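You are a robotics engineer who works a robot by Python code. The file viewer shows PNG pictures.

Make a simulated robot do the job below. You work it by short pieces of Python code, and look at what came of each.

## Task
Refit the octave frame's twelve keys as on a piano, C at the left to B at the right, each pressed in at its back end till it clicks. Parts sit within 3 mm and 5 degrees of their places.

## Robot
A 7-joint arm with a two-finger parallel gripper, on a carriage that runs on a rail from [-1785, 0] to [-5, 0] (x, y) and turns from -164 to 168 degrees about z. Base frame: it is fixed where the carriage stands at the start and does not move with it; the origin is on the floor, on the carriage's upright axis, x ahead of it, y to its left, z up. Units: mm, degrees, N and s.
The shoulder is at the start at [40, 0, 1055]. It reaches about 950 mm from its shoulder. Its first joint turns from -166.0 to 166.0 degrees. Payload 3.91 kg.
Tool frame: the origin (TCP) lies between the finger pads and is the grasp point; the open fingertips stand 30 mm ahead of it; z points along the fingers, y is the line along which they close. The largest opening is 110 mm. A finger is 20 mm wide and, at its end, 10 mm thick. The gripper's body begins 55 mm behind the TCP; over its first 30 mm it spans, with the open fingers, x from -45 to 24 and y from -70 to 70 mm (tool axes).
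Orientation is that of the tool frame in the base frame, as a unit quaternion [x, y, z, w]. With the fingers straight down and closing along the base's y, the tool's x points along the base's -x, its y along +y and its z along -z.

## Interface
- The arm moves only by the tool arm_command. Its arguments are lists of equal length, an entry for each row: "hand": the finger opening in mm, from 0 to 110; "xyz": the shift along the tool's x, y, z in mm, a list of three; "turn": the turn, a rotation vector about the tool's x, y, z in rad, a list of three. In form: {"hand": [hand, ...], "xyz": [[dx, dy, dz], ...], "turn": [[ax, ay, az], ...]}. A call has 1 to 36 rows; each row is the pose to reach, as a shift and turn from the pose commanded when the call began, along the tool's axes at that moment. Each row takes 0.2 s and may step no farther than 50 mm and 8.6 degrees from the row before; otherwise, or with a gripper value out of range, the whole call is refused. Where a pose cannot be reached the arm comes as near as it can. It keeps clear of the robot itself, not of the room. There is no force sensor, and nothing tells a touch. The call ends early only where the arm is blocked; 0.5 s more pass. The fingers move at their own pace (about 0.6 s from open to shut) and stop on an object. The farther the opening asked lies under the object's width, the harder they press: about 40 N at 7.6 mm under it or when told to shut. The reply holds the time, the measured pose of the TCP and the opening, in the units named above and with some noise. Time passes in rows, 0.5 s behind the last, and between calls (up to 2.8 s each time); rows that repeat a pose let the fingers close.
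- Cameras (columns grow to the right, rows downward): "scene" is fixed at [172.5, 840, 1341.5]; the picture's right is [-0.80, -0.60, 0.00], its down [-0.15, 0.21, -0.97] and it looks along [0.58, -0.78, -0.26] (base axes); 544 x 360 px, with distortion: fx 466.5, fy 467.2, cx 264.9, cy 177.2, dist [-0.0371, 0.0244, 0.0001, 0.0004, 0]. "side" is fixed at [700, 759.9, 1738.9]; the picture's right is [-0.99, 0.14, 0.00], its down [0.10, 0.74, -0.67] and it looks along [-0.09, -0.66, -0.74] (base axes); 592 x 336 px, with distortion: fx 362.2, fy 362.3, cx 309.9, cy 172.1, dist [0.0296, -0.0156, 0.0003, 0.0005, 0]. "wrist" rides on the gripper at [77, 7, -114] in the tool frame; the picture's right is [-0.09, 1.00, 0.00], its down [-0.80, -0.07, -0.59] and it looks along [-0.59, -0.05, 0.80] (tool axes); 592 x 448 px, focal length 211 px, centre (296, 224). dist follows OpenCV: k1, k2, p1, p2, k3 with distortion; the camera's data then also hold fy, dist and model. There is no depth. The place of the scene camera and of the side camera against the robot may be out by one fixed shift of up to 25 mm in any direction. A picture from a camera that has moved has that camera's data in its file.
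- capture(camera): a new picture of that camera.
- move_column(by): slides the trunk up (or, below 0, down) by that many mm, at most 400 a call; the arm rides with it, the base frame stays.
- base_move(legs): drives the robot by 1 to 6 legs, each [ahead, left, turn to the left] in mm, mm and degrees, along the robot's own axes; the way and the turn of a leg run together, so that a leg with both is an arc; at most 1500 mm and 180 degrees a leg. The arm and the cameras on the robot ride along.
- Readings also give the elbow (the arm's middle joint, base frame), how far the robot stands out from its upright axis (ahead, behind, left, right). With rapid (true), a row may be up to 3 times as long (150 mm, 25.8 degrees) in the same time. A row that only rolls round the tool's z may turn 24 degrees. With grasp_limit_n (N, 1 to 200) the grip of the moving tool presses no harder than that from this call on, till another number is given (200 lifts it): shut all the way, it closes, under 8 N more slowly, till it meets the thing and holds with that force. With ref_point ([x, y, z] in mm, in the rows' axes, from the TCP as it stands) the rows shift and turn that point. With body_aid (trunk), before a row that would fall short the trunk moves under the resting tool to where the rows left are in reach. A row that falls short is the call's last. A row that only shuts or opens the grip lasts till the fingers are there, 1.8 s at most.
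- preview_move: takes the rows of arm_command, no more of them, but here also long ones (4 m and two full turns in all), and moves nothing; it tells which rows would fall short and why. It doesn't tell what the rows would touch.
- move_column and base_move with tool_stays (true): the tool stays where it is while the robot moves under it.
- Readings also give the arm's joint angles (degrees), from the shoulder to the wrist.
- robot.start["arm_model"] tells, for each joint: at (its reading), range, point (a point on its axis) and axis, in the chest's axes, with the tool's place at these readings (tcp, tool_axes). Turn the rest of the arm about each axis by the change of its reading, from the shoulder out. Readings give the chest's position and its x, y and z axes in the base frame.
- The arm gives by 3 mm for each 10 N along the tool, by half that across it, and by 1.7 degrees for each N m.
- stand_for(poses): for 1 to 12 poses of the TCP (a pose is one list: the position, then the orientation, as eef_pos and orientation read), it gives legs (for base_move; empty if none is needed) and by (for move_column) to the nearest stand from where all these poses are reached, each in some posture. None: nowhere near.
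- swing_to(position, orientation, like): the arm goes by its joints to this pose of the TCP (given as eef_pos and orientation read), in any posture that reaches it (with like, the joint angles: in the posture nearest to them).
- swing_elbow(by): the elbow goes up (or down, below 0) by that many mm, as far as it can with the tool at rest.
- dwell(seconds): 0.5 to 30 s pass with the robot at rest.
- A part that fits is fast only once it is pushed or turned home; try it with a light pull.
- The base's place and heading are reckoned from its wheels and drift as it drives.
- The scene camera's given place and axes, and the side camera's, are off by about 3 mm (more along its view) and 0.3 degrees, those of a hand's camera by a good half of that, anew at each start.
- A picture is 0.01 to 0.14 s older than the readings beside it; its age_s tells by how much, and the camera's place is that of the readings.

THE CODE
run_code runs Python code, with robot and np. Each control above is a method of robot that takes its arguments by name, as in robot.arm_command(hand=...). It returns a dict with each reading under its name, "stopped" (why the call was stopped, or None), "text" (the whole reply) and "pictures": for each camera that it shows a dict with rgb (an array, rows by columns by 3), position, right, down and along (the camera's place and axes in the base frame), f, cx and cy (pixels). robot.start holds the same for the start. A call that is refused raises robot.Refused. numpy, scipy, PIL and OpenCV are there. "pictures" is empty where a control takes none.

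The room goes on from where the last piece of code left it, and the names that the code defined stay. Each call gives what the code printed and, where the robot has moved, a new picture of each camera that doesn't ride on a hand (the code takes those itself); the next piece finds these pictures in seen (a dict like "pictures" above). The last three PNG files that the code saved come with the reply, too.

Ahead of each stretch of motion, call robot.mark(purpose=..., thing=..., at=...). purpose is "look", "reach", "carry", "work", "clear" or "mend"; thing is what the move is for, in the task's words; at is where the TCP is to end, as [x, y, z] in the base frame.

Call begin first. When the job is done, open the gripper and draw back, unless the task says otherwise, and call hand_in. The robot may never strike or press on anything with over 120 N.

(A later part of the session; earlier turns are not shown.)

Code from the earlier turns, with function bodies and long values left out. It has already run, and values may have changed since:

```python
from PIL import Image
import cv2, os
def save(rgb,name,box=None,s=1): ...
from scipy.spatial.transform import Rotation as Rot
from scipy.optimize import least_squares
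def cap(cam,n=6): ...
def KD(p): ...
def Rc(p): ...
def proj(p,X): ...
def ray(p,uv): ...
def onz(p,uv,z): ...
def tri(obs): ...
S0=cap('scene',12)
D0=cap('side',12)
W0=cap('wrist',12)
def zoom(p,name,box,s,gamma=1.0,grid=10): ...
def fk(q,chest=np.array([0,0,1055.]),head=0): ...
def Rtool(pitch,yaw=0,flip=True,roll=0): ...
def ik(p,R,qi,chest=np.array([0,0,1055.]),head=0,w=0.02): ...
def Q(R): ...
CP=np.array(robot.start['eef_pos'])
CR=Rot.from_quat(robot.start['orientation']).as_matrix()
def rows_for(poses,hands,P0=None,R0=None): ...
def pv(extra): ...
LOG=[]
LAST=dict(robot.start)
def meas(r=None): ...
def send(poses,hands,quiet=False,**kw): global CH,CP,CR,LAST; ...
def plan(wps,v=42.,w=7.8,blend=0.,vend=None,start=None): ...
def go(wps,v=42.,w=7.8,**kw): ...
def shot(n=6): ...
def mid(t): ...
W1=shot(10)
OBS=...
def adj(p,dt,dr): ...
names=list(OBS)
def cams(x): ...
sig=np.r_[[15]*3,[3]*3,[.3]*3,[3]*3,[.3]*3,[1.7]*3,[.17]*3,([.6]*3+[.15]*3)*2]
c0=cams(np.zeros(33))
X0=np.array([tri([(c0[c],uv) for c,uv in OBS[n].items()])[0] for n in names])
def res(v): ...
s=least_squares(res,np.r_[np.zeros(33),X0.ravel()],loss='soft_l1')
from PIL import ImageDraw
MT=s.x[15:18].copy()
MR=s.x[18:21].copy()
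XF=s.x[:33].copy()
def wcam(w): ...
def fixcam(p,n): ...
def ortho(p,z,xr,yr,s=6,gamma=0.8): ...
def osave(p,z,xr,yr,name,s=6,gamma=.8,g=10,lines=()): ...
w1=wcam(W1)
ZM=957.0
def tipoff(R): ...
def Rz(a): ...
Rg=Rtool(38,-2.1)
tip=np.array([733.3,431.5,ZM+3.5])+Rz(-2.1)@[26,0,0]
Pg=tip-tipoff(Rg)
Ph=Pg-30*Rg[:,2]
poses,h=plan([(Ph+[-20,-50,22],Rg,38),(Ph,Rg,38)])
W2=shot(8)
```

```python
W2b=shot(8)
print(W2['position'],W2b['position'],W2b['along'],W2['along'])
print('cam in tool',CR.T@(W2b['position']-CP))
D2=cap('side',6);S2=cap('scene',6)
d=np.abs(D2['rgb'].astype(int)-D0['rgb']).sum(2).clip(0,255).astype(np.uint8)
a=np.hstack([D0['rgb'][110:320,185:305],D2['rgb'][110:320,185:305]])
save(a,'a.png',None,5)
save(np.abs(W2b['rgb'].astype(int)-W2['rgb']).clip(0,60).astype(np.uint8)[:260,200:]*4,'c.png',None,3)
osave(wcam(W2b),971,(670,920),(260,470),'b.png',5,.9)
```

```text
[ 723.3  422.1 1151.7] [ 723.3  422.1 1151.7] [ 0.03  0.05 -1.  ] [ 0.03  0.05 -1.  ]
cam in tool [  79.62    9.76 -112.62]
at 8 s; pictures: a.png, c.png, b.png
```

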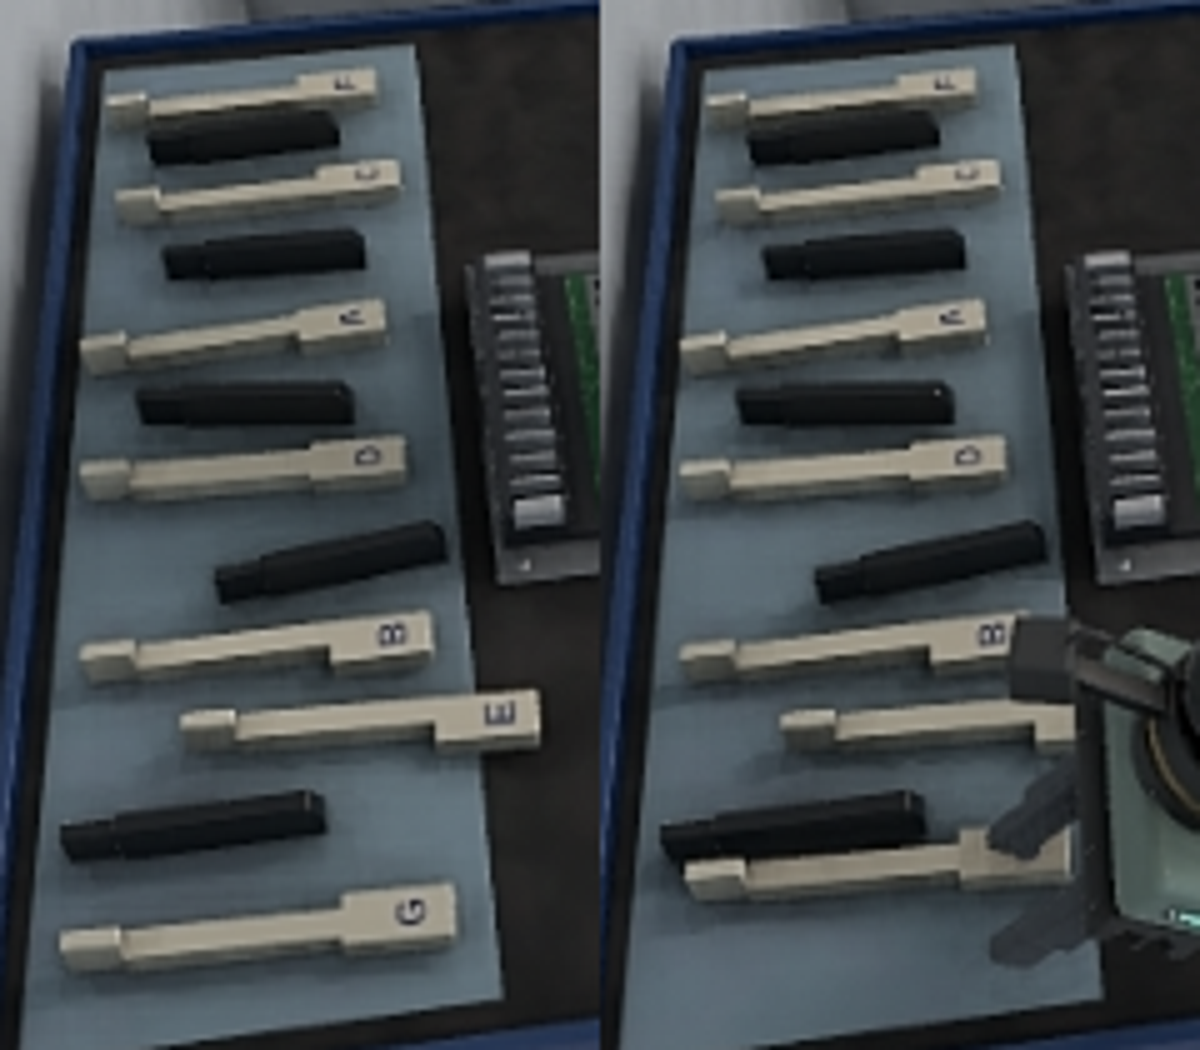

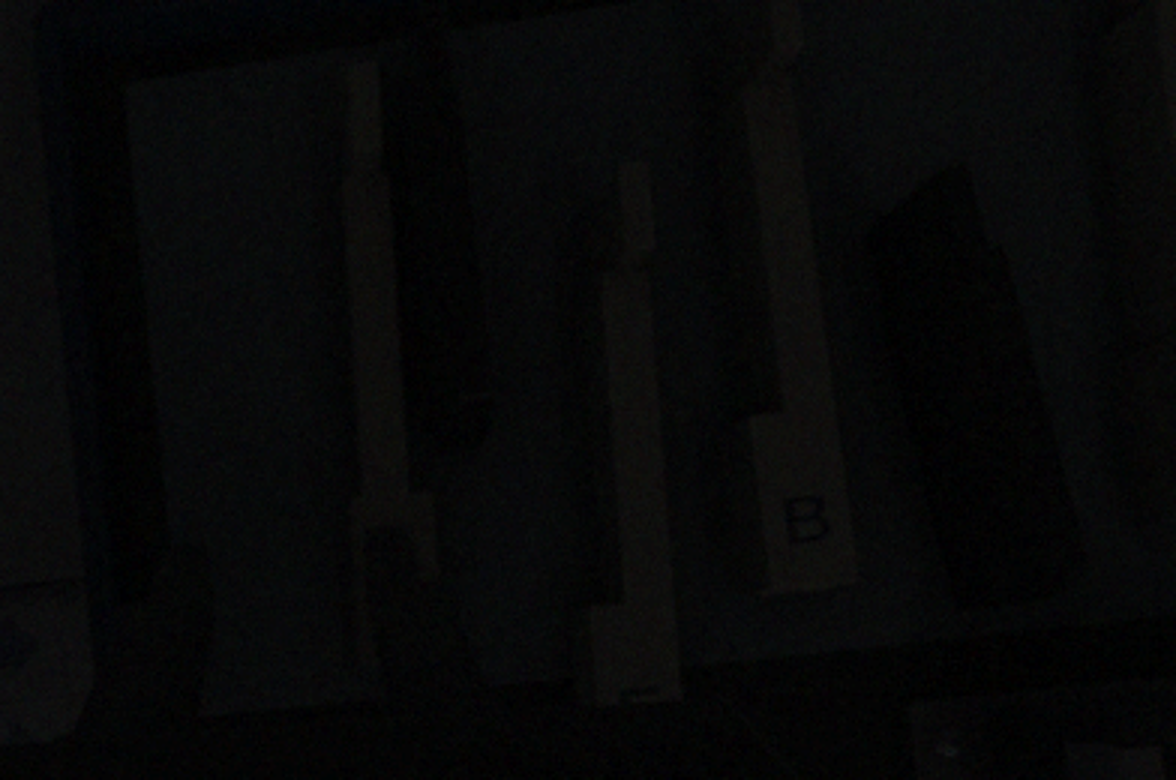

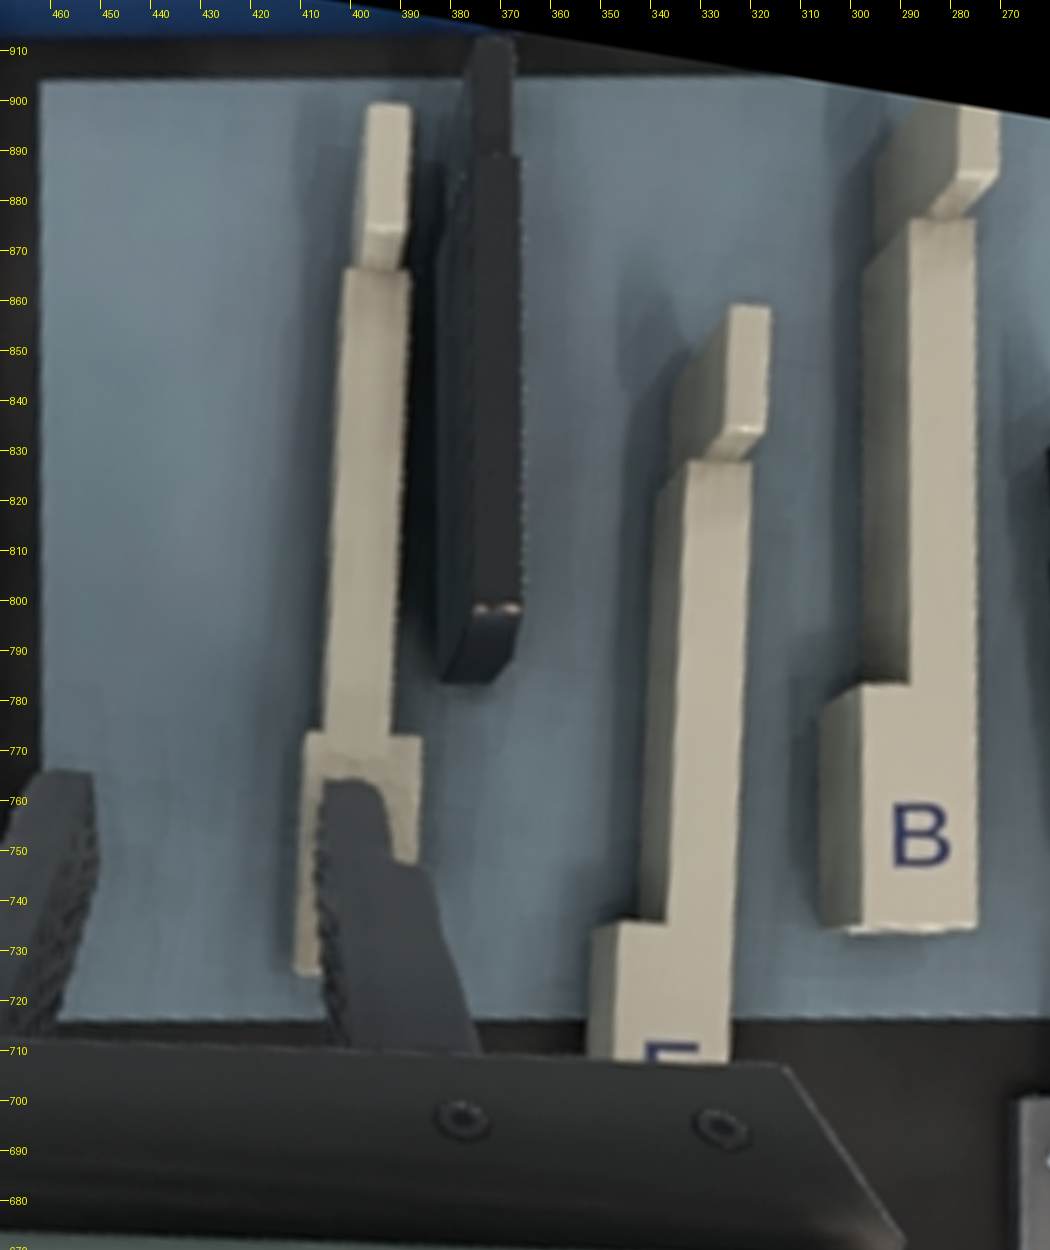

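```python
def dwell(t=0.5):
    global LAST
    r=robot.dwell(seconds=t);LAST=r;p,R=meas(r)
    print('t',r['time_s'],'pos',p,'err',p-CP,'rot',np.degrees(Rot.from_matrix(R@CR.T).as_rotvec()),'w',r['width'],r['joint angles'],r['robot x, y, heading']);return r
dwell()
W3=shot(8)
print(W3['position'],W3['along'],W3['age_s'],W2['age_s'])
print('cam in tool',W3['R'].T@(W3['position']-W3['tcp']),CR.T@(W3['position']-CP))
osave(wcam(W3),971,(670,920),(260,470),'b.png',5,.9)
g=lambda p:cv2.cvtColor(p['rgb'],cv2.COLOR_RGB2GRAY).astype(np.float32)
print(cv2.phaseCorrelate(g(W2)[10:160,300:560],g(W3)[10:160,300:560]))
print([ (l[2]['robot x, y, heading']) for l in LOG])
```

```text
t 8.5 pos [ 732.3  428.8 1015.2] err [ 2.06 -2.81  1.26] rot [ 0.05 -0.18  0.18] w 38.2 [-32.2, 62.1, 16.2, 38.9, -46.2, 55.4, -123.0] [0.0, -2.2, -0.2]
[ 723.3  421.8 1151.6] [ 0.03  0.05 -1.  ] 0.024 0.046
cam in tool [  77.42    7.16 -112.65] [  79.57   10.06 -112.53]
((-0.3855440569839459, 0.27225577549482693), 1.0197788481535734)
[[0.0, -2.2, -0.2], [0.0, -2.2, -0.2]]
at 8 s; pictures: scene, side, b.png
```

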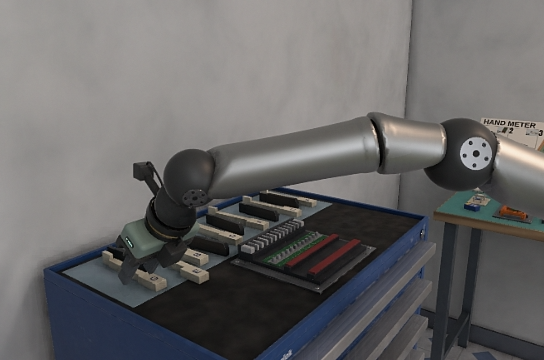

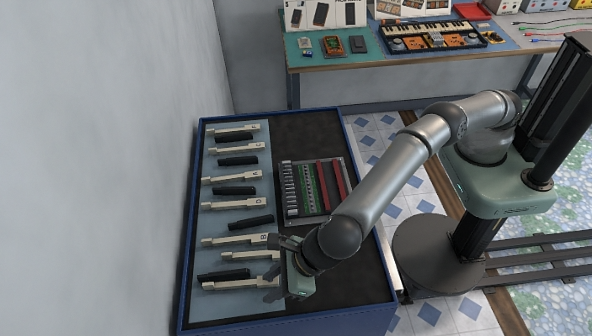

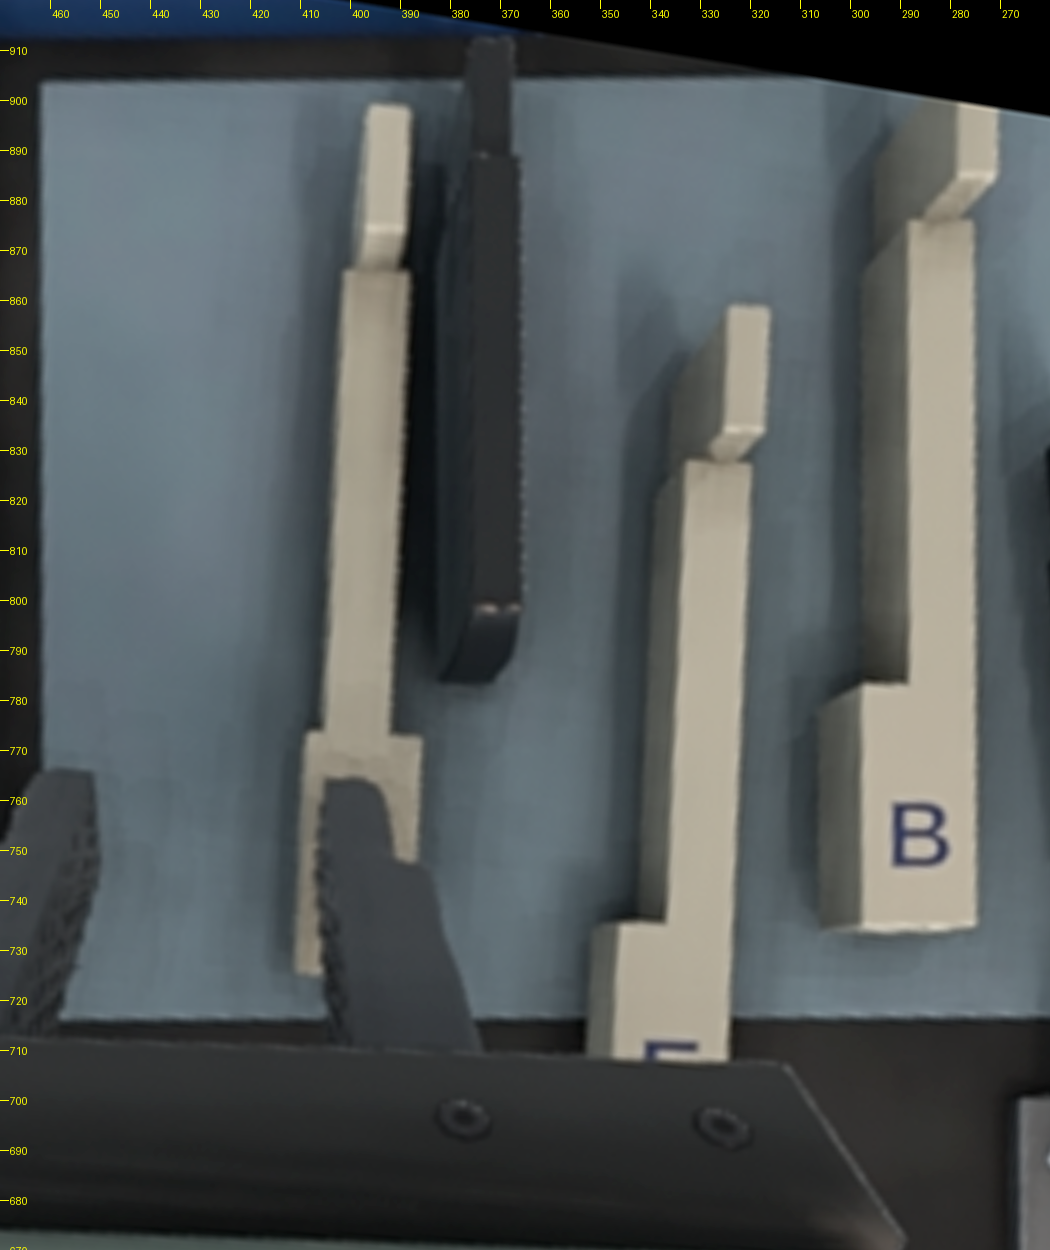

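```python
def overlay(p,segs,name,box,s,gamma=.8,pts=None,col=(255,0,0)):
    zoom(p,name,box,s,gamma);im=Image.open(name);d=ImageDraw.Draw(im)
    for a,b in segs:
        uv=(proj(p,[a,b])-box[:2]+.5)*s;d.line([tuple(uv[0]),tuple(uv[1])],fill=col)
    if pts is not None:
        for u in (np.array(pts)-box[:2]+.5)*s: d.ellipse([u[0]-1,u[1]-1,u[0]+1,u[1]+1],fill=(0,255,0))
    im.save(name);return im
def fsegs(w):
    S=[]
    for sg in(1,-1):
        a=sg*w['w']/2;b=sg*(w['w']/2+10)
        for x in(10,-10):
            S+=[((x,a,30),(x,b,30)),((x,a,30),(x,a,-20)),((x,b,30),(x,b,5))]
        S+=[((10,a,30),(-10,a,30))]
    return [(w['tcp']+w['R']@np.array(a),w['tcp']+w['R']@np.array(b)) for a,b in S]
W0['tcp']=np.array(robot.start['eef_pos']);W0['w']=110.2;W0['R']=Rot.from_quat(robot.start['orientation']).as_matrix()
i1=overlay(wcam(W0),fsegs(W0),'t.png',(160,160,440,255),6)
i2=overlay(wcam(W3),fsegs(W3),'t.png',(220,160,380,255),6,.6)
im=Image.new('RGB',(1680,1140));im.paste(i1,(0,0));im.paste(i2,(0,570));im.save('a.png');os.remove('t.png')
zoom(W3,'b.png',(230,0,490,245),6,.8)
zoom(W3,'c.png',(430,30,592,270),6,.6)
```

```text
at 8 s; pictures: a.png, b.png, c.png
```

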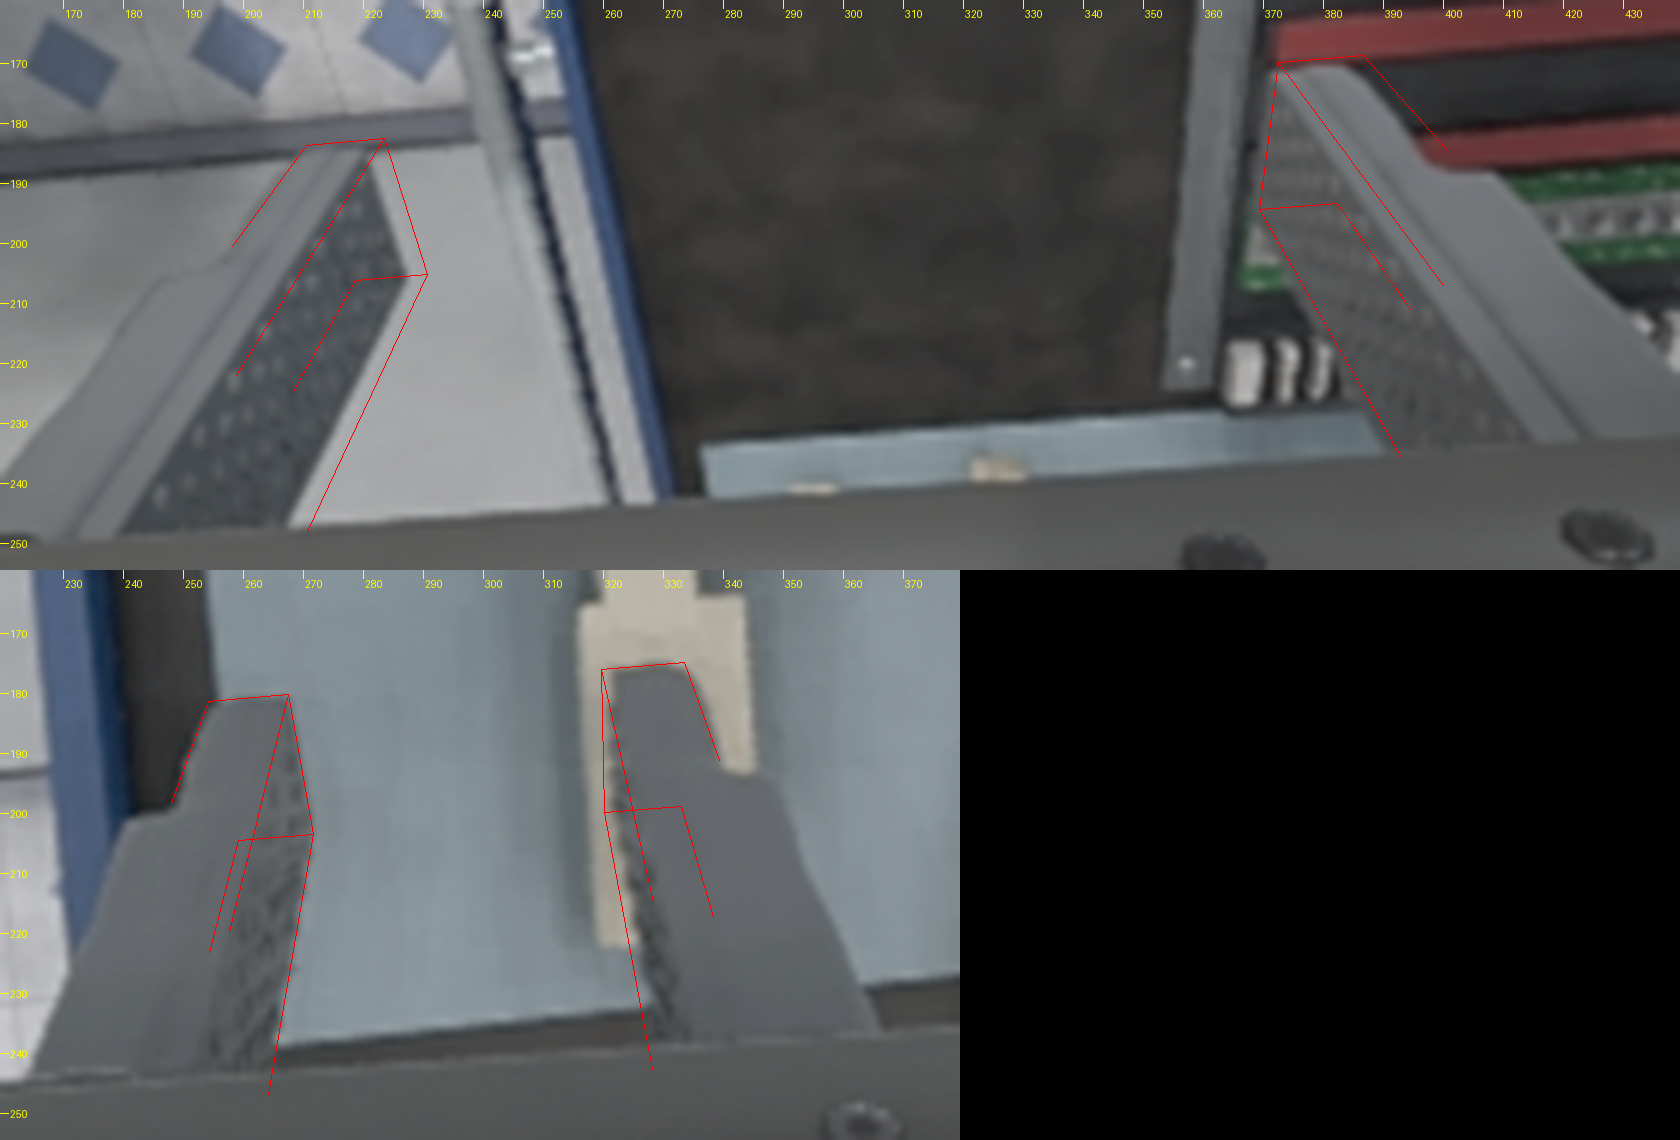

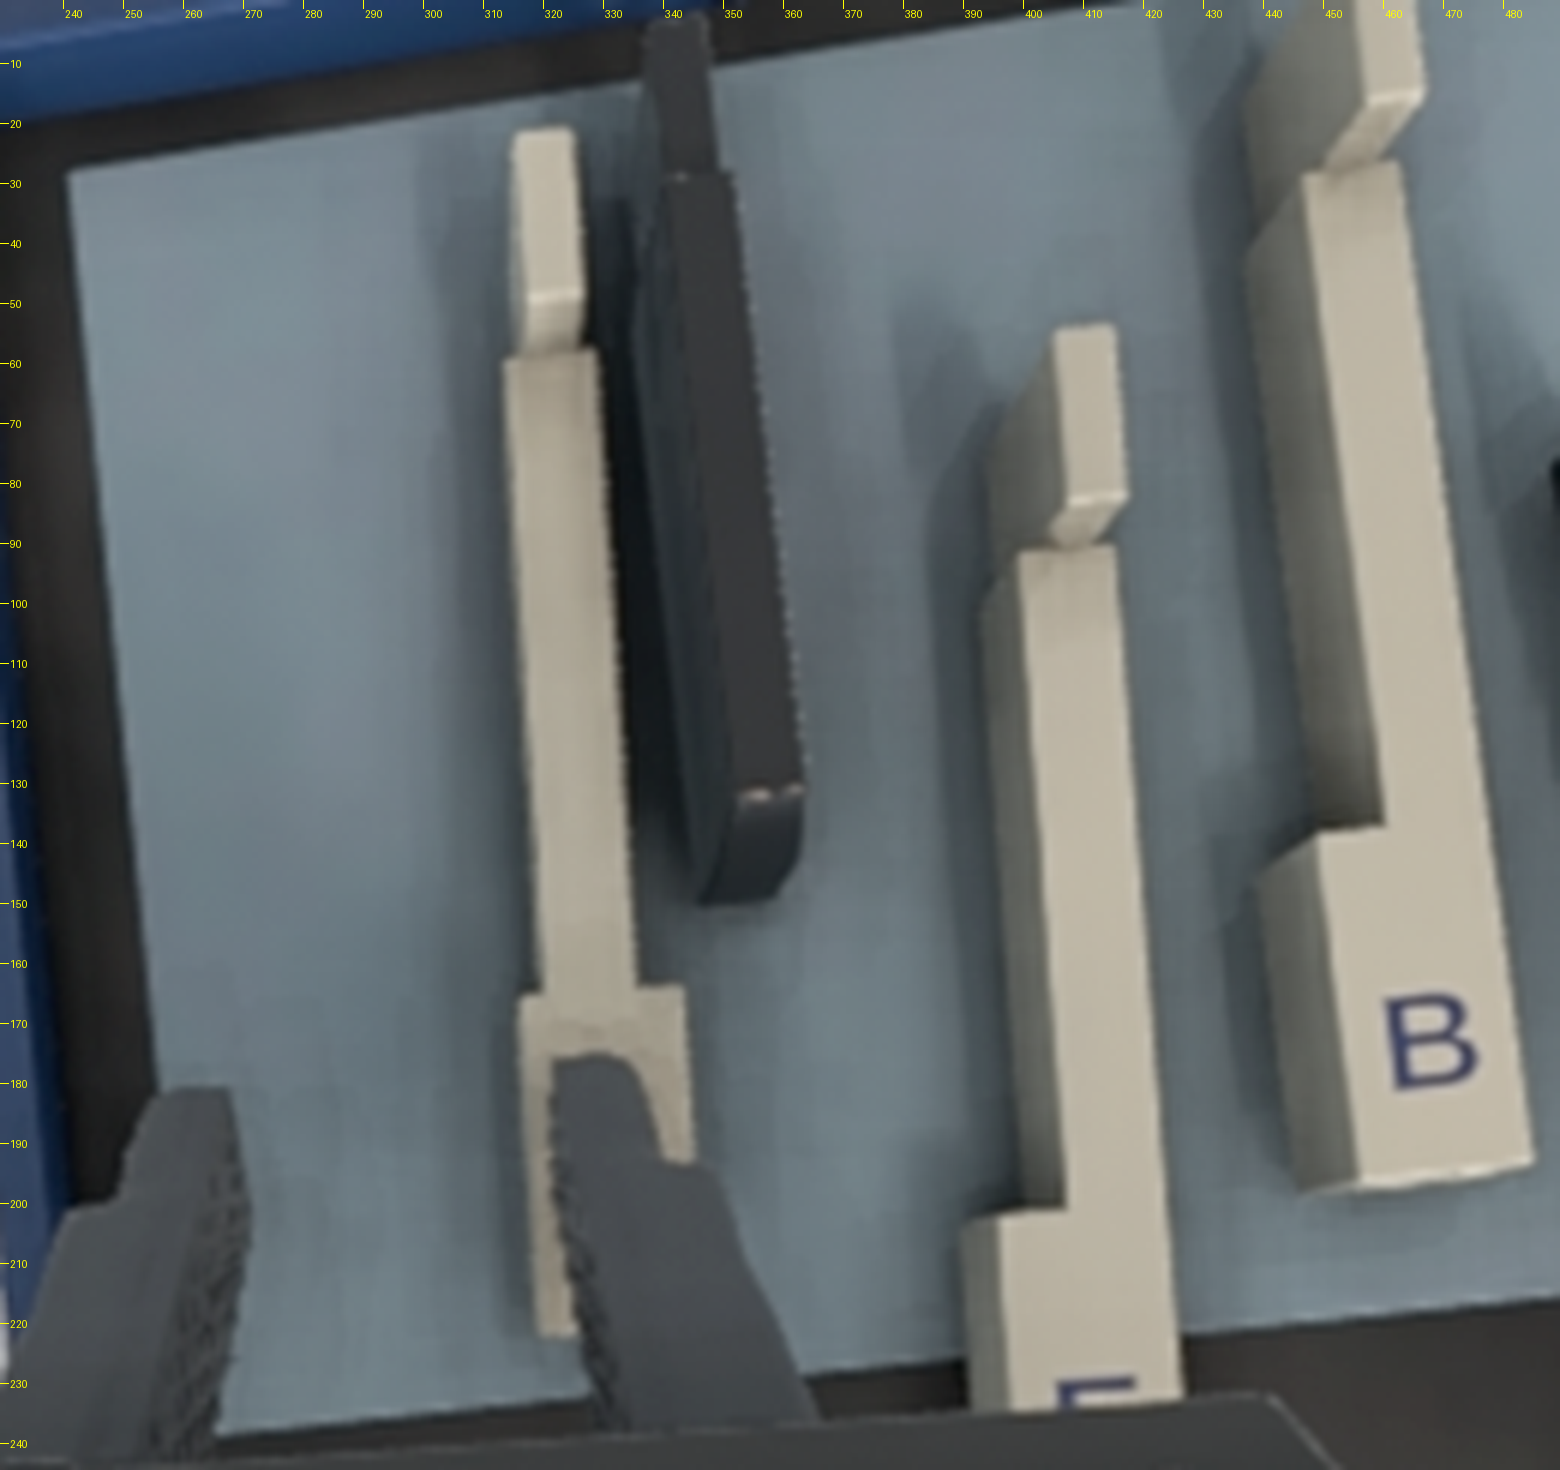

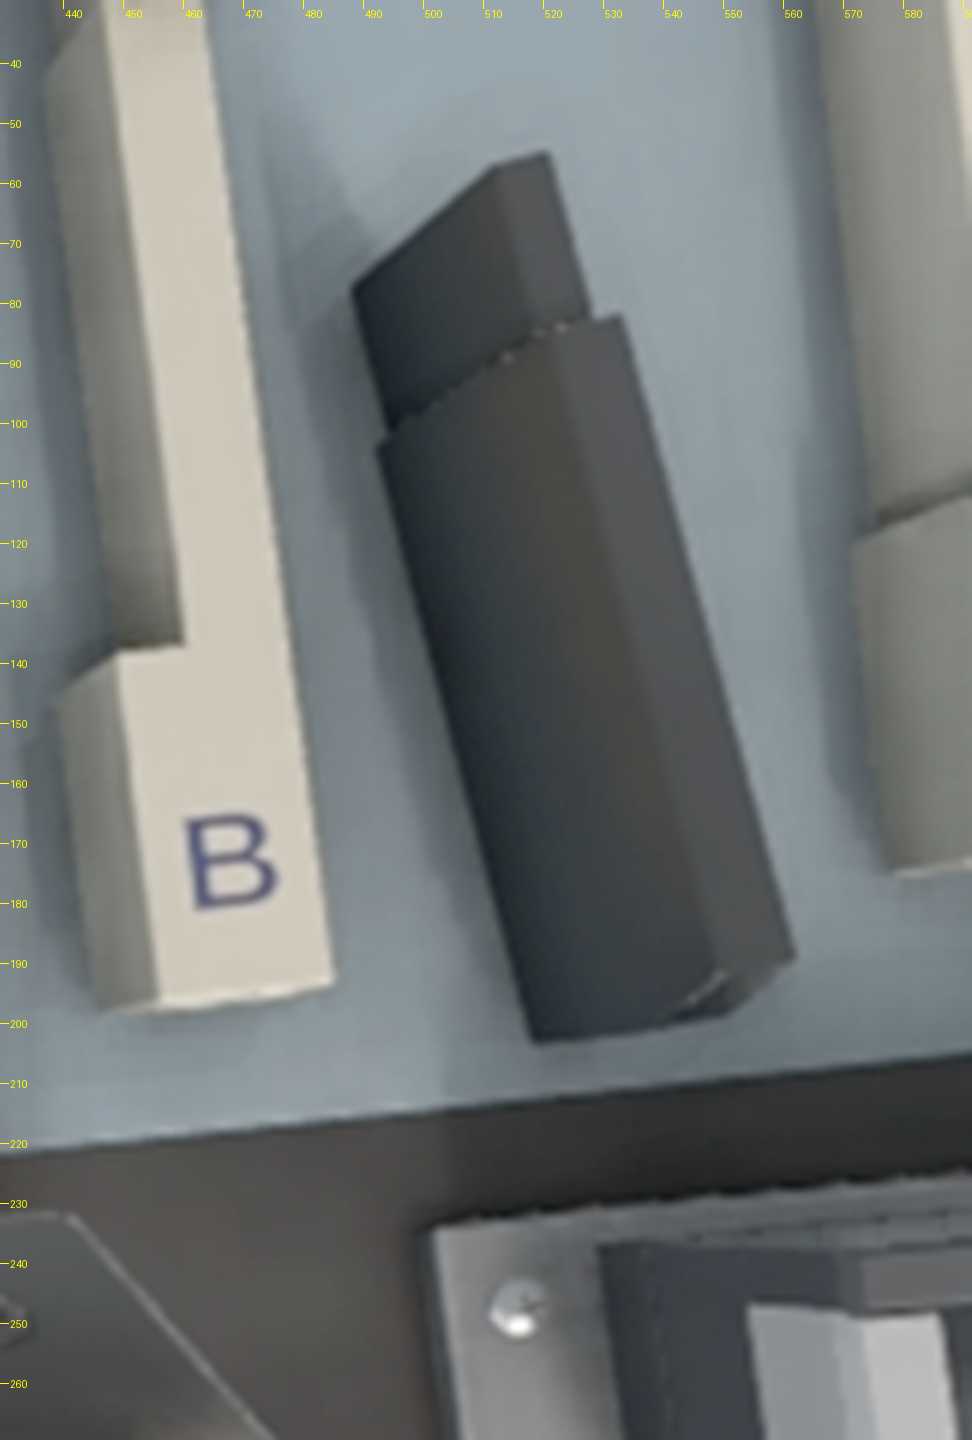

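```python
OBS['BLs']['W3']=(516,247.3);OBS['BLc']['W3']=(501.7,234);OBS['t0bl']['W3']=(573.5,248.7)
OBS.update({
'Bftl':dict(W3=(456,196.3),W1=(164.7,94.5),S=(199.5,258.7),D=(271,240.2)),
'Bftr':dict(W3=(485,193),W1=(182.7,93.5),S=(208,254.7),D=(270.6,231.5)),
'Bhbl':dict(W3=(449,138.2),W1=(159.2,51.5),S=(181.8,252),D=(250.6,242.3)),
'Bn':dict(W3=(460.3,137),W1=(167,50.5)),
'Bl':dict(W3=(467.7,173),W1=(171.7,77.5),S=(196.7,254.1),D=(263,236.2)),
'Bfbl':dict(W3=(445.5,198.3),S=(200,265.5)),
'Ehbl':dict(W3=(396,202),W1=(126.3,98.5),S=(179.8,267.8),D=(271.7,258)),
'En':dict(W3=(407.3,201),W1=(134,97.7)),
'Etl':dict(W3=(399,91.3),W1=(125,13.7)),
'Etr':dict(W3=(415.3,90.2),W1=(135.7,12.3)),
'Ebbl':dict(W3=(405,54.2),S=(144.6,244.7),D=(220.5,255)),
'Ebbr':dict(W3=(415.2,53.3),S=(148,243.2),D=(221,252)),
'Ebfl':dict(W3=(407.3,83.3),S=(151.3,248.3),W1=(120.3,5.5)),
'Ebfr':dict(W3=(417.5,81.8),S=(154.8,246.7),D=(231.7,251.3)),
'K2fbl':dict(W3=(518,203.2),W1=(219,103.7),S=(224.7,255.7)),
'K2bbl':dict(W3=(512,57),S=(179.8,233.7)),
'K2bbb':dict(W3=(488,77.2),S=(180.3,244.3),D=(228.5,230.2)),
'K2tbl':dict(W3=(521.5,84),S=(187.7,235.3),W1=(192.7,9)),
'K2tfl':dict(W3=(549.7,192),S=(222.5,243),W1=(210,89)),
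'K1fbl':dict(W3=(346,150.2),W1=(104,61.7),S=(146,273.8),D=(249.7,276)),
'K1tfl':dict(W3=(352.3,132),W1=(84.3,43),S=(142.3,259.7)),
'matBL':dict(W3=(240.8,28),S=(61.7,271.7)),
})
W3['cx']=295.5;W3['cy']=223.5
names=list(OBS);WS=(('W0',W0),('W1',W1),('W3',W3));NP=21+6*len(WS)
def cams(x):
    c={'S':adj(S0,x[0:3]+x[3:6],x[6:9]),'D':adj(D0,x[0:3]+x[9:12],x[12:15])}
    for i,(n,w) in enumerate(WS):
        c[n]=adj(w,w['R']@x[15:18]+x[21+6*i:24+6*i],w['R']@x[18:21]+x[24+6*i:27+6*i])
    return c
sig=np.r_[[15]*3,[3]*3,[.3]*3,[3]*3,[.3]*3,[1.7]*3,[.17]*3,([.6]*3+[.12]*3)*len(WS)]
c0=cams(np.zeros(NP))
X0=np.array([tri([(c0[c],uv) for c,uv in OBS[n].items()])[0] for n in names])
def res(v):
    c=cams(v[:NP]);X=v[NP:].reshape(-1,3);r=[v[:NP]/sig]
    for cn in c:
        idx=[i for i,n in enumerate(names) if cn in OBS[n]]
        r.append(((proj(c[cn],X[idx])-np.array([OBS[names[i]][cn] for i in idx]))/.35).ravel())
    return np.concatenate(r)
s=least_squares(res,np.r_[np.zeros(NP),X0.ravel()],loss='soft_l1')
print(s.x[:NP].reshape(-1,3),np.sqrt(np.mean(s.fun[NP:]**2))*.35)
PX=dict(zip(names,s.x[NP:].reshape(-1,3)))
for n,X in PX.items():print(n,X)
CAM=cams(s.x[:NP])
for n,w in WS: print(n,'cam in tool',w['R'].T@(CAM[n]['position']-w['tcp']))
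```

```text
[[  3.13   9.88 -10.95]
 [  0.41   3.75   1.59]
 [  0.07  -0.1   -0.22]
 [ -0.28  -2.71  -2.17]
 [  0.    -0.02  -0.04]
 [ -3.76   0.27  -1.06]
 [  0.12  -0.04   0.05]
 [  0.11   0.01  -0.02]
 [ -0.06  -0.03   0.08]
 [  0.14  -0.27   0.23]
 [  0.03  -0.03  -0.1 ]
 [ -0.27   0.25  -0.19]
 [  0.01   0.02  -0.  ]] 0.28204429541406595
FLs [516.45 250.29 962.74]
FRs [516.06  47.84 962.93]
BLs [686.17 250.99 963.76]
BRs [686.45  47.86 963.03]
FLc [506.44 259.25 962.61]
FRc [507.1   38.12 961.82]
BLc [698.49 259.56 962.54]
BRc [698.55  38.91 962.83]
matFL [714.23 465.02 959.39]
matFR [ 715.1  -166.34  959.56]
Gl [750.44 427.65 973.75]
El [704.13 338.05 973.37]
Gftl [733.28 439.87 972.8 ]
Gftr [732.14 417.2  973.49]
Ghbl [779.93 436.96 973.58]
Ghbr [779.42 415.53 973.29]
Eftl [686.58 350.57 972.96]
Eftr [685.25 327.68 973.47]
Cftl [732.88 -21.97 973.88]
Fftl [ 742.48 -106.97  973.65]
Aftl [745.72  91.77 973.48]
red2fl [578.82 236.38 980.36]
red2fr [578.41  61.98 979.14]
red1fl [530.71 235.9  980.46]
red1fr [530.58  61.6  979.11]
t0bl [686.54 238.39 991.24]
t12fr [662.85  59.44 989.93]
t0fl [662.89 239.08 990.49]
Bftl [733.38 300.05 973.49]
Bftr [733.09 277.72 973.61]
Bhbl [781.01 299.61 973.47]
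Bn [781.13 290.46 973.09]
Bl [751.16 288.77 973.65]
Bfbl [733.68 299.39 959.67]
Ehbl [733.94 347.66 973.67]
En [733.79 338.35 973.25]
Etl [825.34 334.21 973.05]
Etr [824.53 321.21 973.39]
Ebbl [849.25 330.32 981.78]
Ebbr [848.21 322.94 982.53]
Ebfl [825.8  331.66 981.96]
Ebfr [825.44 323.89 982.23]
K2fbl [723.1  240.92 960.09]
K2bbl [834.67 251.78 982.27]
K2bbb [836.13 249.8  958.45]
K2tbl [811.79 249.61 984.  ]
K2tfl [728.46 240.68 984.13]
K1fbl [786.33 379.91 959.98]
K1tfl [791.67 378.8  983.82]
matBL [913.91 464.16 959.74]
W0 cam in tool [  73.45    5.73 -115.79]
W1 cam in tool [  74.86    8.89 -115.31]
W3 cam in tool [  73.32    7.19 -113.73]
at 8 s; pictures: none, as the robot has not moved
```

```python
from scipy.ndimage import map_coordinates,gaussian_filter
XF=s.x[:NP].copy();MT=XF[15:18].copy();MR=XF[18:21].copy();ZM=959.5
CT=np.array([74.3,7.3,-114.7])
CRT=Rot.from_matrix([(Rc(wcam(w))@w['R']) for w in (W0,W1,W2,W3)]).mean().as_matrix()   # rows: cam axes in tool
print(CRT.round(4))
def toolpose(c):
    R=Rc(c).T@CRT;return c['position']-R@CT,R
def camfrom(c,p,R):
    q=dict(c);q['position']=p+R@CT;q['right'],q['down'],q['along']=CRT@R.T;return q
KL=163.3;HL=47.7;BL=23.7;HW=22.4;BW=7.8;KH=14.;BH=22.5
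KEY={'C':(-4.7,13.),'D':(0,16.3),'E':(4.7,13.),'F':(-4.7,13.),'G':(-1.15,12.7),'A':(1.15,12.7),'B':(4.7,13.)}
def wsegs(n):
    ho,tw=KEY[n];t=tw/2;hl=ho+HW/2;hr=ho-HW/2;xh=-KL+HL;b=BW/2
    S=[((-BL-2,t,KH),(xh+2,t,KH),(0,1,0)),((-BL-2,-t,KH),(xh+2,-t,KH),(0,-1,0)),
       ((xh-1.5,hl,KH),(-KL+1.5,hl,KH),(0,1,0)),((xh-1.5,hr,KH),(-KL+1.5,hr,KH),(0,-1,0)),
       ((-1.5,b,BH),(-BL+1.5,b,BH),(0,1,0)),((-1.5,-b,BH),(-BL+1.5,-b,BH),(0,-1,0)),((0,b-1.5,BH),(0,-b+1.5,BH),(1,0,0))]
    if hl-t>2.5:S.append(((xh,t+1.3,KH),(xh,hl-1.3,KH),(1,0,0)))
    if -t-hr>2.5:S.append(((xh,-t-1.3,KH),(xh,hr+1.3,KH),(1,0,0)))
    return [(np.array(a,float),np.array(b,float),np.array(c,float),-1) for a,b,c in S]
def fmask(c,w):
    p,R=toolpose(c);m=np.zeros(c['rgb'].shape[:2],np.uint8)
    for sg in(1,-1):
        for (t,z0,z1) in((10,30,0),(16.5,7,-55)):
            C=np.array([[x,sg*(w/2+y),z] for x in(-10,10) for y in(0,t) for z in(z0,z1)])
            cv2.fillConvexPoly(m,cv2.convexHull(proj(c,p+C@R.T).round().astype(np.int32)),1)
    cv2.fillConvexPoly(m,np.array([[115,295],[147,250],[443,229],[480,272],[591,447],[0,447]]),1)
    return cv2.dilate(m,np.ones((7,7),np.uint8))
def Rk(v): return Rot.from_euler('ZYX',v,degrees=True).as_matrix()
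def edges(c,G,M,segs,X,rad,thr,step=1.5):
    R=Rk(X[3:6]);out=[]
    for i,(a,b,nrm,pol) in enumerate(segs):
        n=max(2,int(np.linalg.norm(b-a)/step));L=a+(b-a)*np.linspace(0,1,n)[:,None]
        W=L@R.T+X[:3];uv=proj(c,W);t=uv[-1]-uv[0];t/=np.linalg.norm(t);nn=np.array([-t[1],t[0]])
        if (proj(c,W[0]+R@nrm)[0]-uv[0])@nn<0:nn=-nn
        o=np.arange(-rad-.75,rad+.76,.25)
        for l,u in zip(L,uv):
            if not(3<u[0]<G.shape[1]-4 and 2<u[1]<G.shape[0]-4) or M[int(u[1]),int(u[0])]:continue
            pr=map_coordinates(G,(u+o[:,None]*nn)[:,::-1].T,order=3,mode='nearest',prefilter=False)
            g=(pr[4:]-pr[:-4]);g=g*pol if pol else np.abs(g);k=np.argmax(g)
            if g[k]<thr or k==0 or k==len(g)-1:continue
            d=o[2+k]+.25*.5*(g[k-1]-g[k+1])/(g[k-1]-2*g[k]+g[k+1]-1e-9)
            out.append((l,u+d*nn,nn,i))
    return out
def fit(c,segs,X0,free=(0,1,3),rads=(5,3,1.5,1.5),thr=4,ch='r',M=None,prior=None):
    rgb=c['rgb'].astype(float);G=rgb[...,0] if ch=='r' else rgb.mean(2)
    if M is None:M=fmask(c,c['w'])
    X=np.array(X0,float);free=list(free)
    for rad in rads:
        sg=segs(X) if callable(segs) else segs
        E=edges(c,G,M,sg,X,rad,thr)
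        L=np.array([e[0] for e in E]);U=np.array([e[1] for e in E]);N=np.array([e[2] for e in E]);I=np.array([e[3] for e in E])
        def f(v):
            Y=X.copy();Y[free]=v;r=((U-proj(c,L@Rk(Y[3:6]).T+Y[:3]))*N).sum(1)
            return r if prior is None else np.r_[r,(v-np.array(X0)[free])/np.array(prior)*.5]
        s=least_squares(f,X[free],loss='soft_l1',f_scale=.4);X[free]=s.x
    r=s.fun[:len(I)]
    return X,dict(U=U,res={int(i):(round(float(np.median(r[I==i])),2),int((I==i).sum())) for i in np.unique(I)},segs=[(Rk(X[3:6])@a+X[:3],Rk(X[3:6])@b+X[:3]) for a,b,_,_ in sg])
def showfit(c,F,name='a.png',s=5,box=None,gamma=.8):
    if box is None:
        uv=proj(c,[p for sg in F['segs'] for p in sg]);lo=np.maximum(uv.min(0)-[35,12],0);hi=np.minimum(uv.max(0)+[35,12],[592,260]);box=tuple(int(v) for v in(*lo,*hi))
    overlay(c,F['segs'],name,box,s,gamma)
c=wcam(W3)
XG,F=fit(c,wsegs('G'),[889,393.8,ZM,-2.6,0,0]);print(XG,F['res']);showfit(c,F)
for n,X0 in(('B',[896.5,282.5,ZM,-.5,0,0]),('E',[848.7,326.5,ZM,-2.8,0,0])):
    X,F=fit(c,wsegs(n),X0);print(n,X,F['res'])
    X,F=fit(wcam(W1),wsegs(n),X0);print(n,'W1',X,F['res'])
p,R=toolpose(c);print(p,p-CP,np.degrees(Rot.from_matrix(R@CR.T).as_rotvec()))
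```

```text
[[-0.09  1.    0.  ]
 [-0.8  -0.07 -0.6 ]
 [-0.59 -0.05  0.8 ]]
[887.13 393.54 959.5   -2.62   0.     0.  ] {0: (0.25, 58), 1: (0.17, 58), 2: (0.26, 16), 3: (0.64, 10), 4: (0.1, 13), 5: (0.21, 13), 6: (-0.07, 3), 7: (0.07, 2), 8: (0.02, 2)}
B [896.81 283.45 959.5   -0.02   0.     0.  ] {0: (0.03, 58), 1: (-0.03, 58), 2: (0.03, 29), 3: (0.08, 29), 4: (-0.41, 7), 5: (0.1, 6), 7: (-0.03, 4)}
B W1 [895.51 283.91 959.5    0.04   0.     0.  ] {0: (0.05, 32), 1: (0.06, 31), 2: (0.11, 29), 3: (0.08, 29), 7: (0.0, 4)}
E [849.23 326.23 959.5   -2.59   0.     0.  ] {0: (0.01, 58), 1: (-0.08, 58), 2: (-0.04, 13), 3: (0.12, 13), 4: (-0.16, 13), 5: (0.04, 13), 6: (-0.03, 3), 7: (0.02, 4)}
E W1 [847.71 326.58 959.5   -2.52   0.     0.  ] {0: (0.01, 58), 1: (0.05, 58), 2: (0.09, 29), 3: (0.07, 29), 4: (0.15, 2), 5: (-0.44, 2), 7: (0.01, 4)}
[ 732.56  428.4  1014.03] [ 2.32 -3.21  0.09] [-0.06 -0.24  0.17]
at 8 s; pictures: a.png
```

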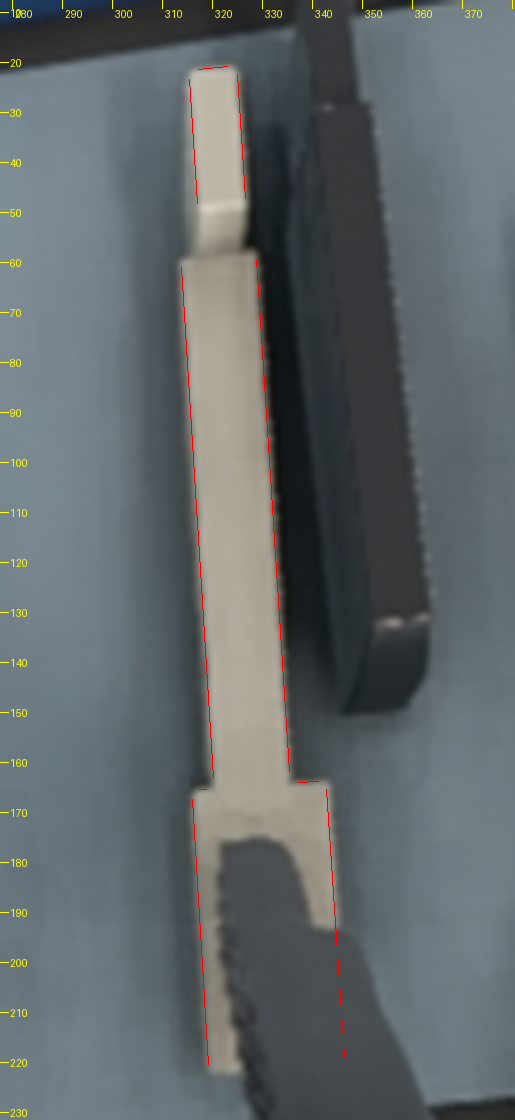

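```python
KEY['G']=(-1.25,13.);KEY['A']=(1.25,13.)
def offs(c):
    p,R=toolpose(c);return p-CP,R@CR.T
def cmd(p,R,off): return np.array(p)-off[0],off[1].T@R
def grasp_pose(X,xk,yk,zk,pitch):
    R=Rtool(pitch,X[3]);tip=X[:3]+Rz(X[3])@np.array([xk,yk,zk]);return tip-tipoff(R),R
def hold(h,n=1,**kw): return send([(CP,CR)]*n,[h]*n,**kw)
off=offs(c)
Pg,Rg=cmd(*grasp_pose(XG,-KL+28,-1.25,3.5,38),off)
print(Pg,CP)
robot.mark(purpose='reach',thing='key G',at=[float(v) for v in Pg])
p1,h1=plan([(Pg-27*Rg[:,2],Rg,38)],v=20);p2,h2=plan([(Pg,Rg,36)],v=14,start=(*p1[-1],38))
send(p1+p2+[(Pg,Rg)]*2,h1+h2+[36,14])
W4=shot(6);c=wcam(W4)
X,F=fit(c,wsegs('G'),XG);print(X,F['res']);showfit(c,F)
p,R=toolpose(c);print(p,p-CP,np.degrees(Rot.from_matrix(R@CR.T).as_rotvec()))
```

```text
[739.02 402.17 992.71] [ 730.24  431.61 1013.94]
t 10.9 n 8 pos [740.  402.4 994.3] err [0.98 0.23 1.59] rot [-0.03 -0.16 -0.11] w 21.3 q [-29.6, 60.2, 15.2, 45.8, -46.6, 50.9, -120.7] chest [-0.3, 0.4, 1055.0]  
[887.31 392.65 959.5   -2.89   0.     0.  ] {0: (0.06, 58), 1: (0.07, 58), 2: (-0.11, 1), 3: (0.49, 1), 4: (0.34, 13), 5: (0.49, 13), 6: (0.73, 3), 7: (-0.52, 2), 8: (-0.26, 2)}
[739.91 398.97 994.6 ] [ 0.89 -3.2   1.89] [-0.08 -0.25 -0.01]
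at 11 s; pictures: scene, side, a.png
```

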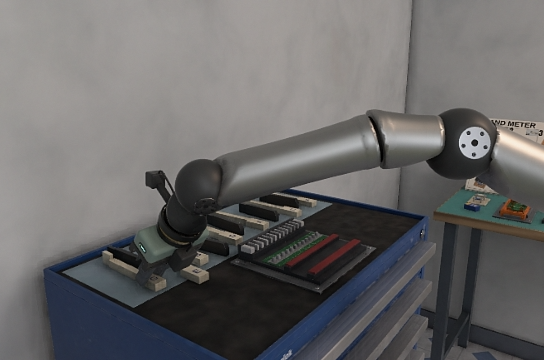

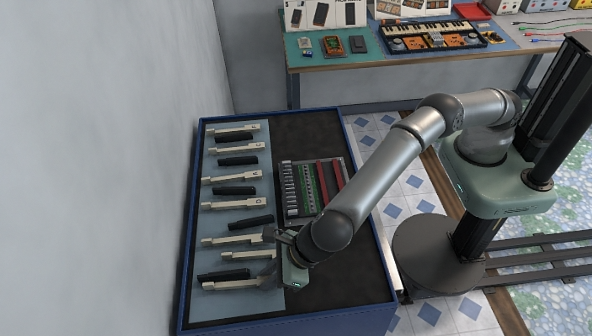

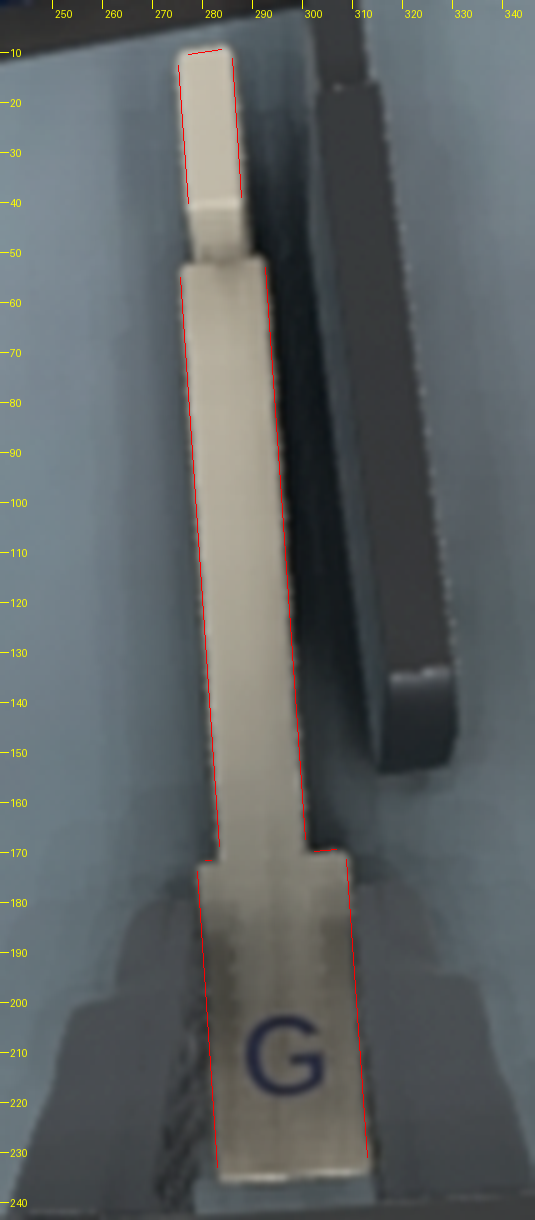

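```python
for w in(W3,W4):
    X_,F_=fit(wcam(w),wsegs('G'),X,free=(0,1,2,3));print(X_,F_['res'])
XG4=X.copy()
def inhand(c,X):
    p,R=toolpose(c);return R.T@(X[:3]-p),R.T@Rk(X[3:6])
def tool_for(H,pos,Rkey):
    R=Rkey@H[1].T;return np.array(pos,float)-R@H[0],R
H=inhand(c,X);print(H[0],np.degrees(Rot.from_matrix(Rtool(38)@H[1]).as_rotvec()))
im,xs,ys=ortho(wcam(W1),990.5,(668,682),(50,250),10,1);pr=im.mean((0,2))
gq=np.gradient(gaussian_filter(pr,2))
from scipy.signal import find_peaks
print('rise',ys[find_peaks(gq,height=2,distance=60)[0]]);print('fall',ys[find_peaks(-gq,height=2,distance=60)[0]])
FC=149.25;PW=23.4
SL={'C':FC+3*PW+4.7,'D':FC+2*PW,'E':FC+PW-4.7,'F':FC+4.7,'G':FC-PW+1.25,'A':FC-2*PW-1.25,'B':FC-3*PW-4.7}
for b,(l,r_) in {'C#':'CD','D#':'DE','F#':'FG','G#':'GA','A#':'AB'}.items(): SL[b]=(SL[l]-KEY[l][1]/2+SL[r_]+KEY[r_][1]/2)/2
print(SL)
XB=686.5;ZF=980.
off=offs(c);off=(np.array([1.,-1.,1.]),off[1])
Pt,Rt=cmd(*tool_for(H,[XB-2,SL['G'],ZF+16],np.eye(3)),off)
print(Pt)
robot.mark(purpose='carry',thing='key G',at=[float(v) for v in Pt-[0,0,14]])
p1,h1=plan([(CP+[-4,0,20],CR,14),(CP+[-25,-8,48],CR,14),(Pt+[20,45,16],Rt,14),(Pt+[3,8,8],Rt,14),(Pt,Rt,14)],v=32)
print(robot.preview_move(**rows_for(p1,h1))['text'])
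send(p1,h1)
W5=shot(8);c=wcam(W5)
p,R=toolpose(c);print(p,p-CP,np.degrees(Rot.from_matrix(R@CR.T).as_rotvec()))
zoom(W5,'a.png',(140,0,440,250),5,.7)
```

```text
[886.89 393.59 959.92  -2.64   0.     0.  ] {0: (0.02, 58), 1: (-0.01, 58), 2: (0.29, 16), 3: (0.54, 10), 4: (0.06, 13), 5: (0.18, 13), 6: (-0.28, 3), 7: (0.22, 2), 8: (0.16, 2)}
[886.62 392.62 960.71  -2.89   0.     0.  ] {0: (-0.0, 58), 1: (0.01, 58), 2: (-0.17, 1), 3: (0.44, 1), 4: (0.31, 13), 5: (0.37, 13), 6: (-0.08, 3), 7: (-0.06, 2), 8: (0.19, 2)}
[ 94.62  -0.91 118.51] [ 0.02  0.01 -0.09]
rise [247.8 239.4 220.4 206.9 192.4 177.5 164.2 150.2 137.1 124.1 111.2  95.6  82.5  68.8]
fall [230.3 217.  202.1 187.4 173.8 158.2 145.  131.7 118.6 105.5  92.5  79.4  60.1  50.5]
{'C': 224.14999999999998, 'D': 196.05, 'E': 167.95000000000002, 'F': 153.95, 'G': 127.1, 'A': 101.2, 'B': 74.35000000000001, 'C#': 210.92499999999998, 'D#': 181.175, 'F#': 140.52499999999998, 'G#': 114.15, 'A#': 87.775}
[ 535.97  126.97 1030.1 ]
every row is in reach
t 13.9 n 13 pos [ 535.3  125.5 1032.6] err [-0.67 -1.47  2.5 ] rot [ 0.08  0.06 -0.18] w 21.3 q [-12.1, 11.1, 7.1, 123.9, -55.9, 15.2, -110.4] chest [-0.3, 0.4, 1055.0]  
[ 536.53  125.09 1030.89] [ 0.56 -1.89  0.79] [ 0.   -0.11 -0.15]
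at 14 s; pictures: scene, side, a.png
```

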